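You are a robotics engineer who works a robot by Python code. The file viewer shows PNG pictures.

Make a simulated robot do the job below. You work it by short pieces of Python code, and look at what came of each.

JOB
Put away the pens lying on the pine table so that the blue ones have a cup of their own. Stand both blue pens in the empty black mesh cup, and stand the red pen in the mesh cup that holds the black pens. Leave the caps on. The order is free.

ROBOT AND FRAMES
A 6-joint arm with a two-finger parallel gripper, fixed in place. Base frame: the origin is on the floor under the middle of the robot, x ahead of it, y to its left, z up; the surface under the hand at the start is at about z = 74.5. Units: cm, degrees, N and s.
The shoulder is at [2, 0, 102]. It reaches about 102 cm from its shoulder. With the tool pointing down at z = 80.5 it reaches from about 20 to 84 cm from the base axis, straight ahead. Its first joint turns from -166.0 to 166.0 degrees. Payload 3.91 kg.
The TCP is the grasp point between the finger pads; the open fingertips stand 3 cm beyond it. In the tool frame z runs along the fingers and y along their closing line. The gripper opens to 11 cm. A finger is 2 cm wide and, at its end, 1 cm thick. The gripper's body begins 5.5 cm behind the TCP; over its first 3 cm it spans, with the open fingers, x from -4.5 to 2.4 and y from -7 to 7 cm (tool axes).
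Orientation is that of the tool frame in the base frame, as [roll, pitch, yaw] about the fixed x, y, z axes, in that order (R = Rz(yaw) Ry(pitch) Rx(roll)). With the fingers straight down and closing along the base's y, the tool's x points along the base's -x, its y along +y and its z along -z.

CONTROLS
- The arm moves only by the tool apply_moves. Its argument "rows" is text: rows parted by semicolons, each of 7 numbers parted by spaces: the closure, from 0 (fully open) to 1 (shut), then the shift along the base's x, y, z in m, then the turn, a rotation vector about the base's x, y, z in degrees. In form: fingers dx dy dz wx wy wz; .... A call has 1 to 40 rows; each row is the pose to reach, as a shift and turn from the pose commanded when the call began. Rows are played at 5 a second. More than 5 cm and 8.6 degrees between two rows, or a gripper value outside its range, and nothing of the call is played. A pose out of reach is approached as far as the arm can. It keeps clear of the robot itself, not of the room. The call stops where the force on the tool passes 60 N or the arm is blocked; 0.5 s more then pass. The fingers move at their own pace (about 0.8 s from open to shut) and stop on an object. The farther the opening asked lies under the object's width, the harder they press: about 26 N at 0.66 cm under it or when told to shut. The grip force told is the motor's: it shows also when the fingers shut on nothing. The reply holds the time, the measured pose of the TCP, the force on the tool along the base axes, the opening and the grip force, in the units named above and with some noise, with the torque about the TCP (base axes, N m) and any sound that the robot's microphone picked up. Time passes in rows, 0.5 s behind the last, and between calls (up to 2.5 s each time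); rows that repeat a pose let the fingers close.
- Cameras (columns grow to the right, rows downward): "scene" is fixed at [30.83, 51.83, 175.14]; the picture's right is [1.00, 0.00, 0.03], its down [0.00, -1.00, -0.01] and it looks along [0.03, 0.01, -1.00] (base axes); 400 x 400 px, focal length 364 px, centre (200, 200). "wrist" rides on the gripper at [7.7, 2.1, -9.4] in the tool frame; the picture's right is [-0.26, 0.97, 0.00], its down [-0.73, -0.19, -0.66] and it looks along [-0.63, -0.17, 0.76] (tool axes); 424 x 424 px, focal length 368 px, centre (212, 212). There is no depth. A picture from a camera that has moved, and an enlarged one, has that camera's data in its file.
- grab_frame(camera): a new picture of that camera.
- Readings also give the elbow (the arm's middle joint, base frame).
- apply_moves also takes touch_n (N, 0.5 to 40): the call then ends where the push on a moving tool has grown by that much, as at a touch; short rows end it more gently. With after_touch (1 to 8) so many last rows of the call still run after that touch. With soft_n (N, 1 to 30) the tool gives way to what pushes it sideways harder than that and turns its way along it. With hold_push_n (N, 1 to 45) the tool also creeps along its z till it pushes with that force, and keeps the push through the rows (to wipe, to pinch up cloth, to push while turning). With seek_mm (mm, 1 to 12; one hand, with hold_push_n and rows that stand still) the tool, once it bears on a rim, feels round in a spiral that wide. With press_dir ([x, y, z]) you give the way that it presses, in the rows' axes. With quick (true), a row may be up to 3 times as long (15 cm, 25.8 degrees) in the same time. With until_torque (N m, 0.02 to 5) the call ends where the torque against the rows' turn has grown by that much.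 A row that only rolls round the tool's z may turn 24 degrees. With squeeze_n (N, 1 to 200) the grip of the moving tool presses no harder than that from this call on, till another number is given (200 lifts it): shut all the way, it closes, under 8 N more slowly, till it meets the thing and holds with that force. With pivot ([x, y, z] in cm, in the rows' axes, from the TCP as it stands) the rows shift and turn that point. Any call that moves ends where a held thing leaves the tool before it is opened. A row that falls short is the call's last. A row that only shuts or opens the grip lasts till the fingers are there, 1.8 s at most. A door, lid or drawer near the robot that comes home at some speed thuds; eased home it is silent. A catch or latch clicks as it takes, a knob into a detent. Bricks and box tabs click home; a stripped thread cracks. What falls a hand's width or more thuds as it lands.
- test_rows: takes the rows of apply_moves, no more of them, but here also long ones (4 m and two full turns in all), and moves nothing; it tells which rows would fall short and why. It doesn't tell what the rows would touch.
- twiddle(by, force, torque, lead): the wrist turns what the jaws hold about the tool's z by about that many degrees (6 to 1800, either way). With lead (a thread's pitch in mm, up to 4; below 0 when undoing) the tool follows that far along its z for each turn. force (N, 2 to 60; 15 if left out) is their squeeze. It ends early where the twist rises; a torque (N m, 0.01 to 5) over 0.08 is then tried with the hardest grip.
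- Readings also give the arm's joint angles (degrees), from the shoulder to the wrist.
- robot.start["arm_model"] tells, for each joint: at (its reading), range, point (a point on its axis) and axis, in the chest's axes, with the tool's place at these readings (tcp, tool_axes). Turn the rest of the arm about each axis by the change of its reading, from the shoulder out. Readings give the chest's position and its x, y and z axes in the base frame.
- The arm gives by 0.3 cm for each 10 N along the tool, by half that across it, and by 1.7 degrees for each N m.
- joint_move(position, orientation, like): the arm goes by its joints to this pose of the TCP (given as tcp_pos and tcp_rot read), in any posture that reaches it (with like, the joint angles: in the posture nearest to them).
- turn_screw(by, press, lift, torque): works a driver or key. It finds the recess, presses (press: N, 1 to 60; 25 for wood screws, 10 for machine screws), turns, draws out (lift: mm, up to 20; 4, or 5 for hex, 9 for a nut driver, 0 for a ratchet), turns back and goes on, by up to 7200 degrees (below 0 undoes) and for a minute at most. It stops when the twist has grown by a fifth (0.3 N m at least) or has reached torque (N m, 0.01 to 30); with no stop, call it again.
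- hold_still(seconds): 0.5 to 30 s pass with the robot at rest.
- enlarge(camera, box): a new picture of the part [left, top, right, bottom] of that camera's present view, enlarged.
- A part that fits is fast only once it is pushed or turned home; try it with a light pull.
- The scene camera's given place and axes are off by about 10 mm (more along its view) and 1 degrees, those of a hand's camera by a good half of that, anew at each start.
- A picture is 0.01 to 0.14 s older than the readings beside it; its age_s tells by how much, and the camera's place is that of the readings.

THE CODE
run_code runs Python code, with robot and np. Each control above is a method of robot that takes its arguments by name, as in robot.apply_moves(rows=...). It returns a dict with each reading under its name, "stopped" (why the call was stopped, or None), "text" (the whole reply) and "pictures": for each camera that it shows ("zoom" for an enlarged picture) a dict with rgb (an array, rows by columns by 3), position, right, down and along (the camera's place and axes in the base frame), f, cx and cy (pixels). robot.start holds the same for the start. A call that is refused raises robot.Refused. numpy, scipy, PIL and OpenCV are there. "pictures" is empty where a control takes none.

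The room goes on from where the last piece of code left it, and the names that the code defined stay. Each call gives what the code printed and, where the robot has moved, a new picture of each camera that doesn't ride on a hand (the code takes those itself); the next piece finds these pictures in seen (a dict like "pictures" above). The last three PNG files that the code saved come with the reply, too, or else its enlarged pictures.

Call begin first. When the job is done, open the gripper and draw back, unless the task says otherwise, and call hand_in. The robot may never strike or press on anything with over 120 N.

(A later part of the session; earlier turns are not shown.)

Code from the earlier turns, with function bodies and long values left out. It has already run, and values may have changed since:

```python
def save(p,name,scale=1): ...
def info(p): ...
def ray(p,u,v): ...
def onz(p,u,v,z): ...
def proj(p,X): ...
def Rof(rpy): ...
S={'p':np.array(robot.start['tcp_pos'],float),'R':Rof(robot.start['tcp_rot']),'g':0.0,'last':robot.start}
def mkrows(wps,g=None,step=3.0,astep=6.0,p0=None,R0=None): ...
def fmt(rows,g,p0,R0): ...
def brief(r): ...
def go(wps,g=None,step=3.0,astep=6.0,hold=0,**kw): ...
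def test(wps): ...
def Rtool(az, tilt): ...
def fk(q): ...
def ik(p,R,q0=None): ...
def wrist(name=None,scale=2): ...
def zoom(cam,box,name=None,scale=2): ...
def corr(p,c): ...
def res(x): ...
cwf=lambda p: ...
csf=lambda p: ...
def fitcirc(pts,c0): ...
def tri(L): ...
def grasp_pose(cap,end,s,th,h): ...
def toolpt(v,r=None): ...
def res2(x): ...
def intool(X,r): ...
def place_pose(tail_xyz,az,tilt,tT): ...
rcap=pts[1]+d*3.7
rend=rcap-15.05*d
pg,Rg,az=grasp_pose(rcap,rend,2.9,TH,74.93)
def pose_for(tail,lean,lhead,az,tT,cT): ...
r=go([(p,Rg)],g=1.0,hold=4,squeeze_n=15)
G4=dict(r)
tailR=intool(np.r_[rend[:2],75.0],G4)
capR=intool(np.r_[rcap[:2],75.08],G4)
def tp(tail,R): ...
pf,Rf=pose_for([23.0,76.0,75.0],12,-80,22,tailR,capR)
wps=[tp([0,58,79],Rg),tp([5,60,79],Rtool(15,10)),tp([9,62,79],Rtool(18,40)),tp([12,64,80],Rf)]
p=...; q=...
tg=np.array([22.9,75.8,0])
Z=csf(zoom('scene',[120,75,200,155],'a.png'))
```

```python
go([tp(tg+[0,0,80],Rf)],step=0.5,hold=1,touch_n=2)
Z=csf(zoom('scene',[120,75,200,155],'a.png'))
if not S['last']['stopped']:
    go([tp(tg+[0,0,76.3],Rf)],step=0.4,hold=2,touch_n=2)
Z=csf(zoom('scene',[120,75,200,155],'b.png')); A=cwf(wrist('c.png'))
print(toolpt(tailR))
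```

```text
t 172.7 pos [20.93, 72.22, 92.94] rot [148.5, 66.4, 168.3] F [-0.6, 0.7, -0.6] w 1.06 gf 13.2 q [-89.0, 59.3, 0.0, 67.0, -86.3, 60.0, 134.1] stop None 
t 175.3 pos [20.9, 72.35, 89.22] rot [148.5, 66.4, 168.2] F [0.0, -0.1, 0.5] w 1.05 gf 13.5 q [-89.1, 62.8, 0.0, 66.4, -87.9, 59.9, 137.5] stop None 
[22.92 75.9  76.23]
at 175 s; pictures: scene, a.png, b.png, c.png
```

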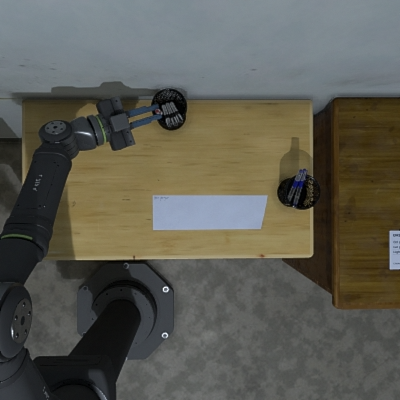

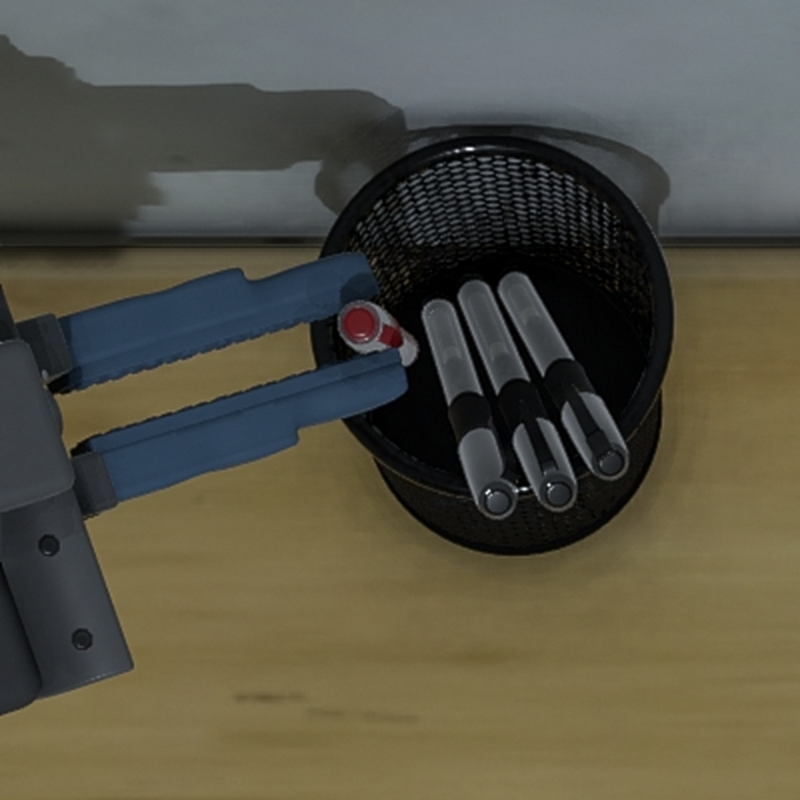

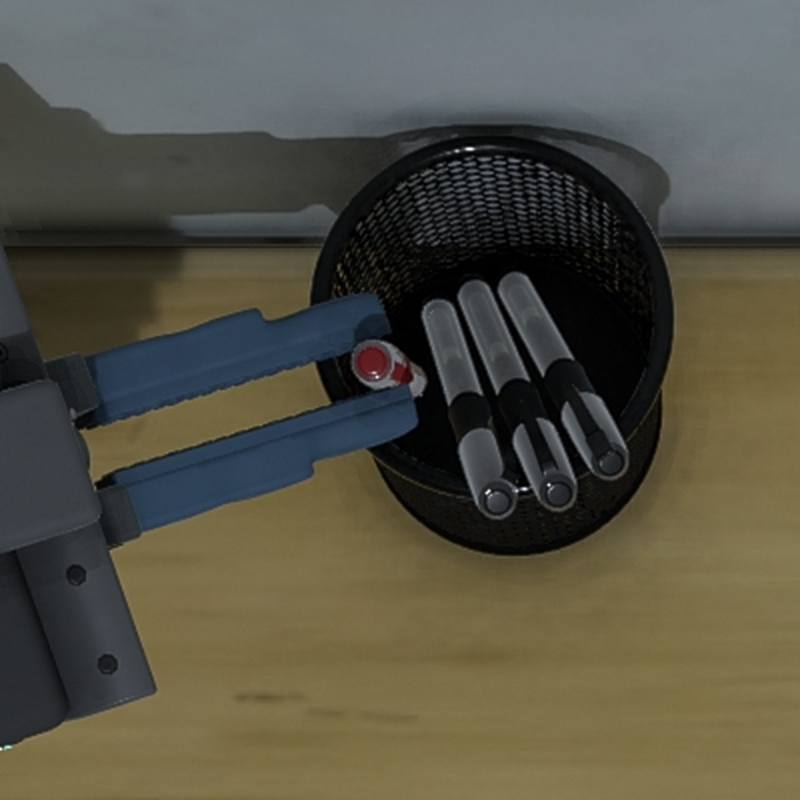

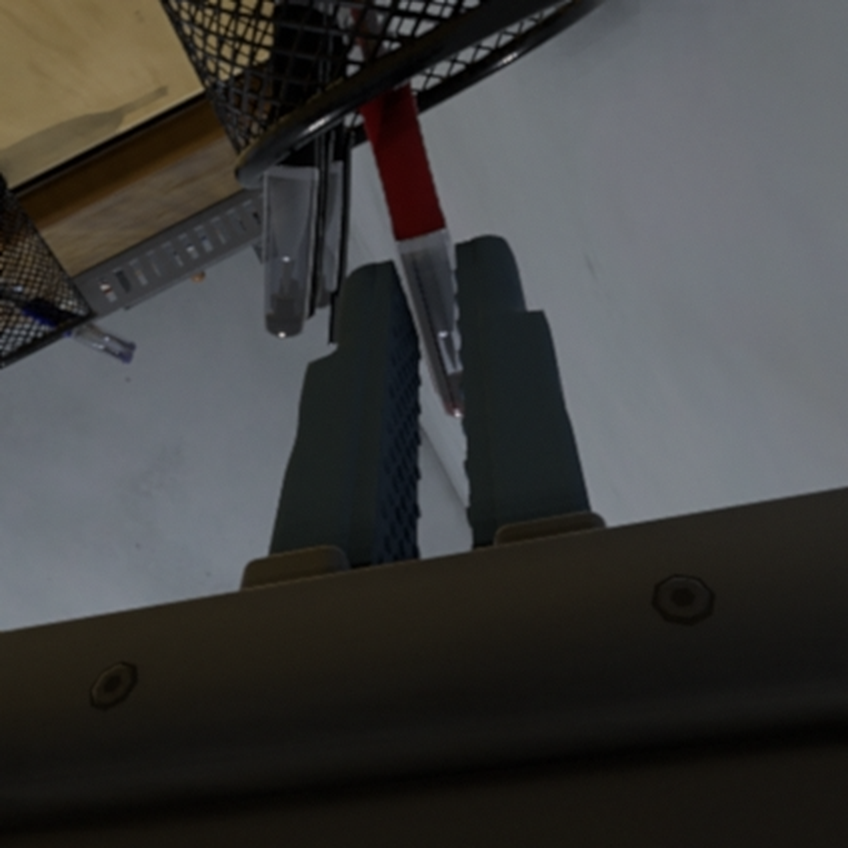

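```python
go([tp(tg+[0,0,74.6],Rf)],step=0.12,hold=1,touch_n=1.5)
print(toolpt(tailR))
Z=csf(zoom('scene',[120,75,200,155],'b.png')); A=cwf(wrist('c.png'))
```

```text
STOP/short 0.6231887082956246
t: 178.2
tcp_pos: [20.88, 72.18, 88.22]
tcp_rot: [148.2, 66.3, 168.0]
contact_force: [0.3, -0.7, 1.1]
torque: [0.01, -0.06, -0.01]
width: 1.05
gripper_force: 14.1
joint angles: [-89.1, 63.7, 0.0, 66.4, -88.5, 59.9, 138.6]
elbow: [2.47, 36.09, 123.42]
joints allow a turn about the tool's z of: [30.0, -310.0]
chest position: [0.06, -0.05, 101.98]
chest axes: [[1.0, 0.0, 0.0], [0.0, 1.0, 0.0], [0.0, 0.0, 1.0]]
stopped in row 12: the force on the tool changed by as much as was asked; the commanded pose now lies on the row's line, as far along as the tool got
[22.88 75.77 75.23]
at 178 s; pictures: scene, b.png, c.png
```

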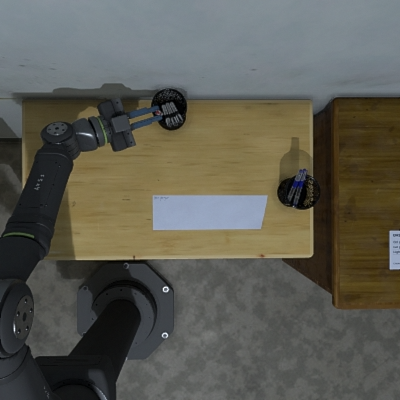

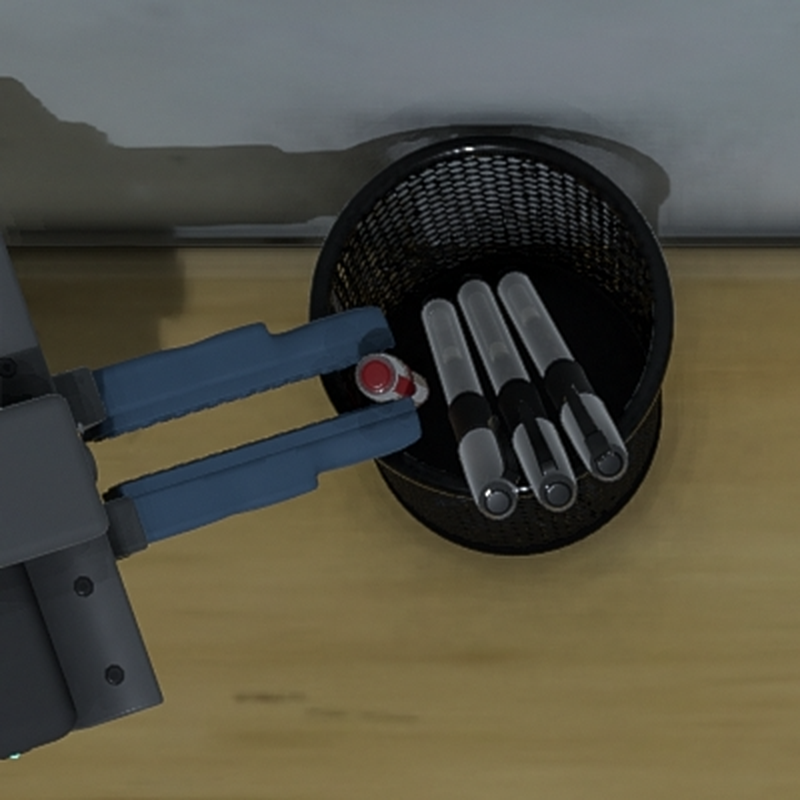

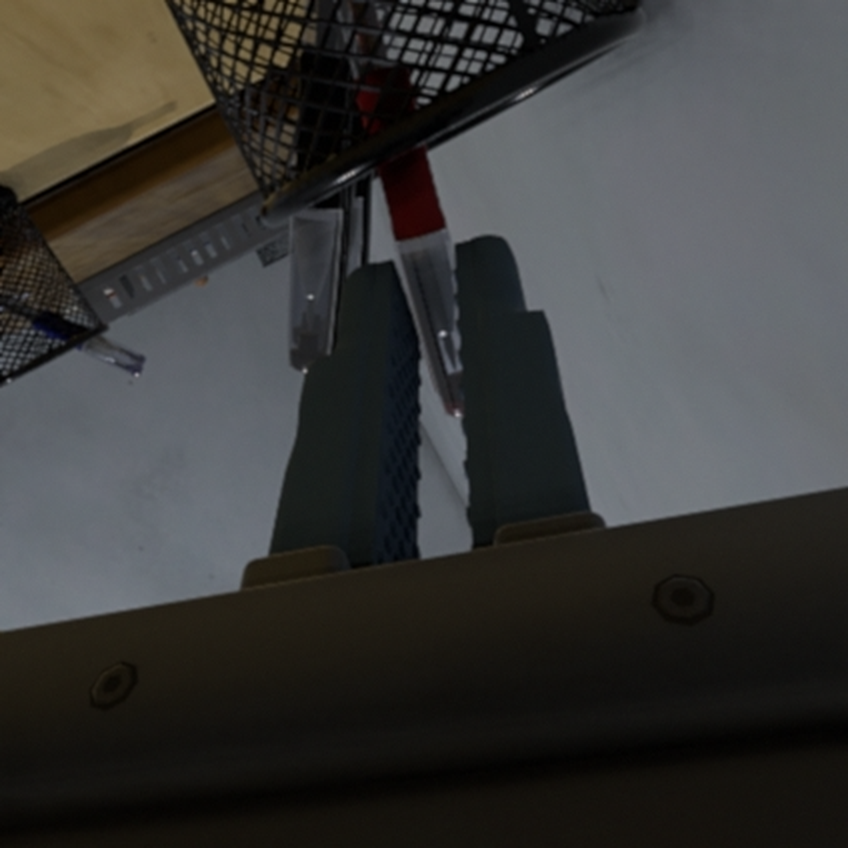

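```python
p=S['p'].copy(); R=S['R']; zt=R.apply([0,0,1])
go([(p,R)],g=0.81,hold=5)
Z=csf(zoom('scene',[120,75,200,155],'a.png'))
go([(p-zt*3+[0,0,0.3],R)],step=0.5)
go([(p-zt*8+[0,-1,2],R)],step=1.2,hold=3)
Z=csf(zoom('scene',[120,75,200,155],'b.png')); A=cwf(wrist('c.png'))
```

```text
t 179.8 pos [20.88, 72.18, 88.22] rot [148.2, 66.3, 168.0] F [0.1, 1.0, -0.1] w 2.06 gf 0.0 q [-89.1, 63.7, 0.0, 66.4, -88.5, 59.9, 138.6] stop None 
t 181.5 pos [18.41, 71.38, 89.45] rot [148.1, 66.3, 168.0] F [-0.3, -0.4, 0.9] w 2.06 gf 0.1 q [-91.3, 61.5, 0.0, 68.9, -87.2, 61.7, 139.0] stop None 
t 183.4 pos [14.05, 68.42, 92.99] rot [148.2, 66.3, 168.0] F [1.0, -0.5, -0.6] w 2.06 gf 0.1 q [-95.5, 55.6, 0.0, 75.0, -84.7, 64.8, 139.4] stop None
at 183 s; pictures: scene, a.png, b.png, c.png
```

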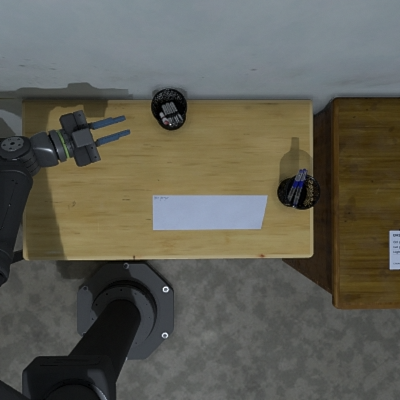

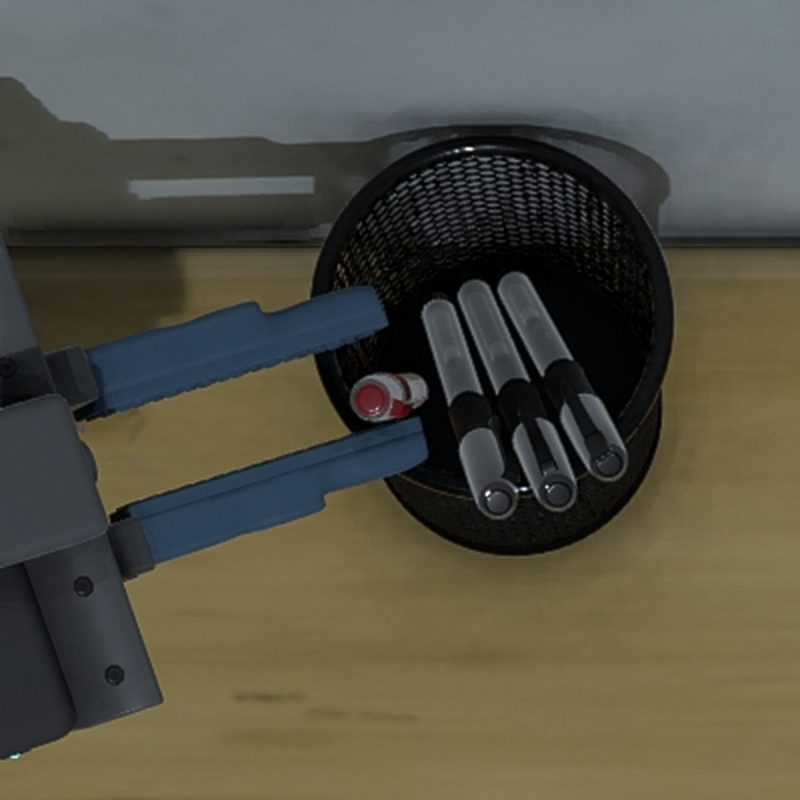

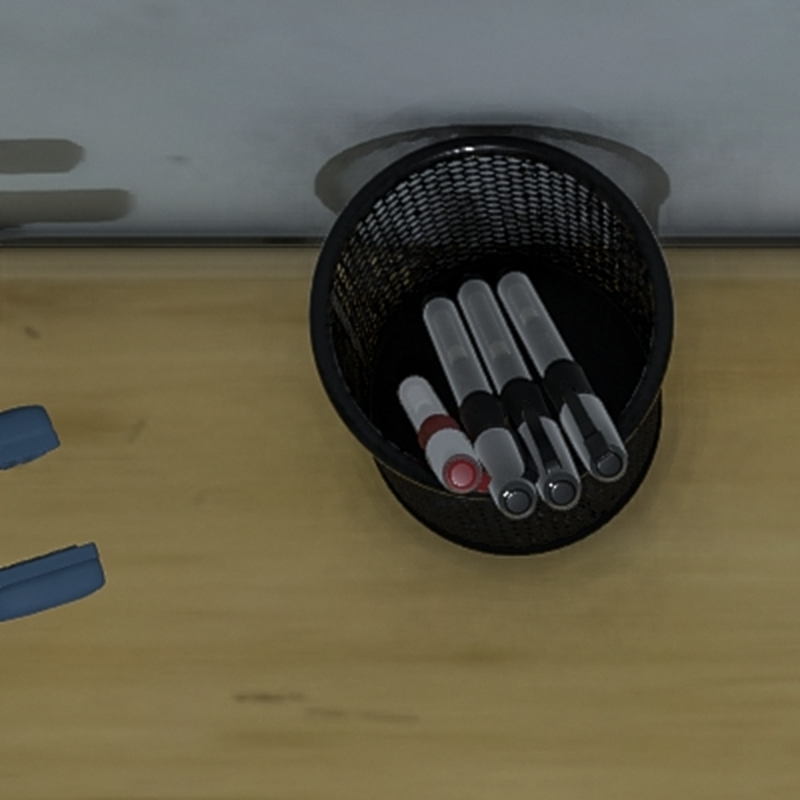

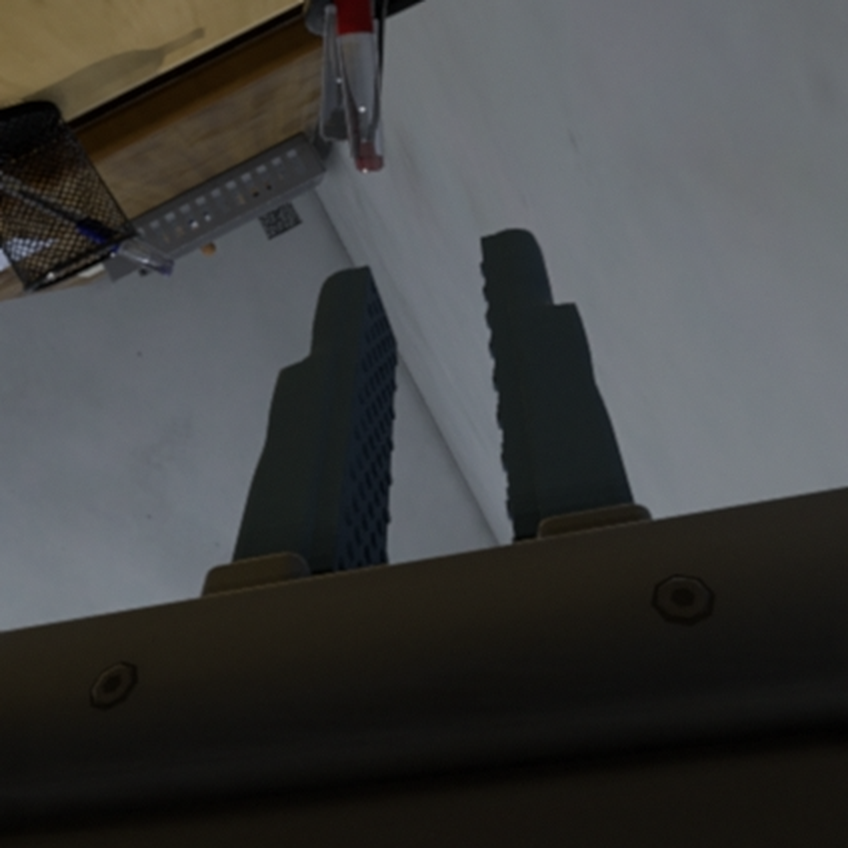

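```python
go([([10,62,98],Rtool(20,40)),([10,62,98],Rtool(25,5))],astep=5)
go([([10,62,98],Rtool(25,5))],g=0.0,hold=3)
A=cwf(wrist('c.png'))
go([([5.6,47,114],Rtool(0,0))],hold=2)
r=robot.hold_still(seconds=4); brief(r)
Z=csf(zoom('scene',[120,75,200,155],'a.png')); Z=csf(zoom('scene',[255,145,345,235],'b.png'))
```

```text
t 186.8 pos [10.08, 62.11, 97.98] rot [-180.0, 5.0, -154.6] F [0.3, -0.1, 0.0] w 2.06 gf 0.0 q [-84.0, 41.2, 0.0, 69.8, -4.6, 66.4, 60.4] stop None 
t 188.8 pos [10.09, 62.12, 97.97] rot [180.0, 4.9, -155.0] F [-0.2, 0.3, 0.0] w 11.01 gf 0.0 q [-84.0, 41.3, 0.0, 69.8, -4.6, 66.5, 60.8] stop None 
t 191.0 pos [5.76, 47.07, 113.91] rot [179.9, 0.1, -179.7] F [0.0, 0.8, 0.0] w 11.01 gf 0.0 q [-85.6, 15.1, 0.0, 83.5, -0.1, 81.2, 85.3] stop None 
t 195.0 pos [5.76, 47.08, 113.9] rot [179.9, 0.1, -179.7] F [0.3, -0.2, -0.1] w 11.01 gf 0.0 q [-85.6, 15.2, 0.0, 83.5, -0.1, 81.3, 85.3] stop None
at 195 s; pictures: scene, c.png, a.png, b.png
```

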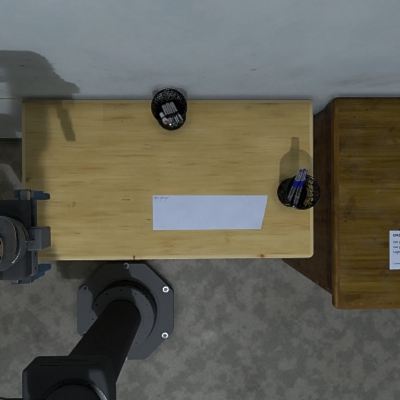

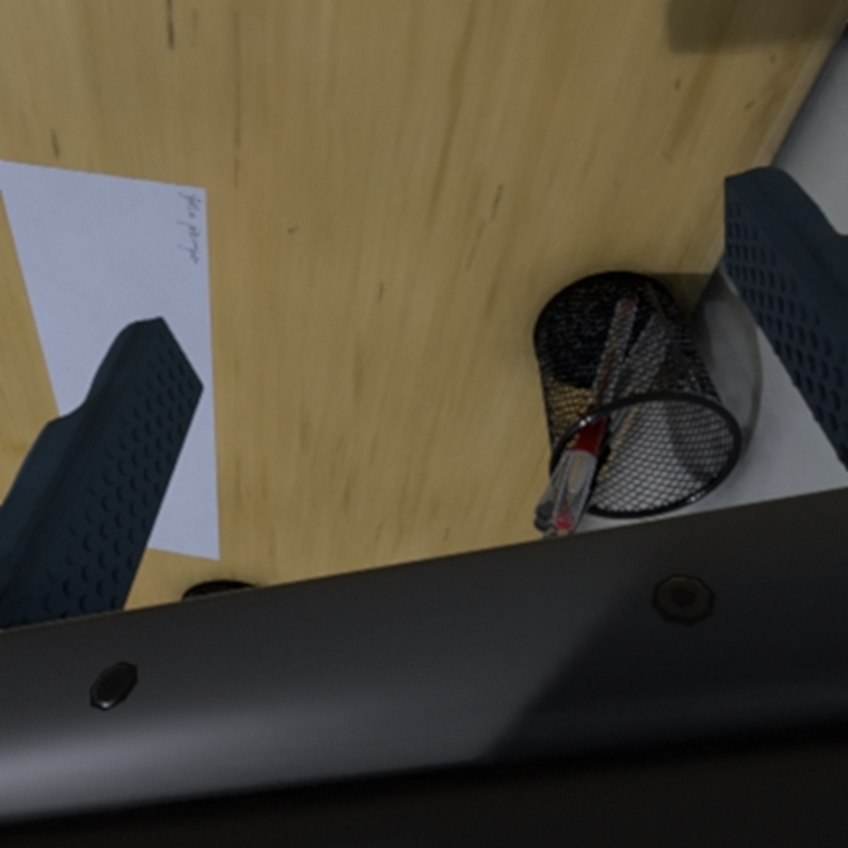

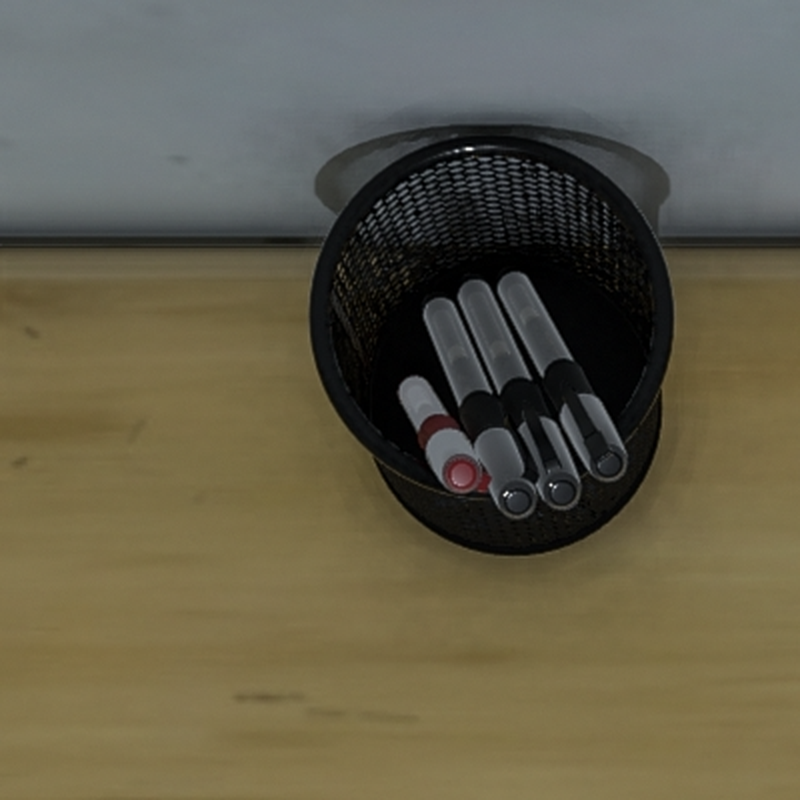

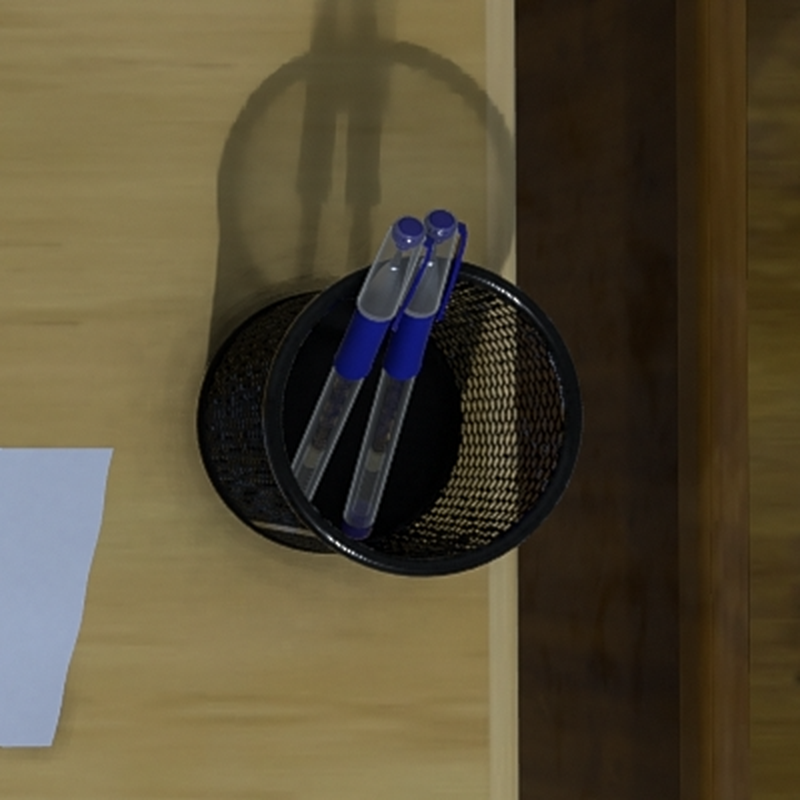

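Request:
hand_in()

```text
Handed in.
```

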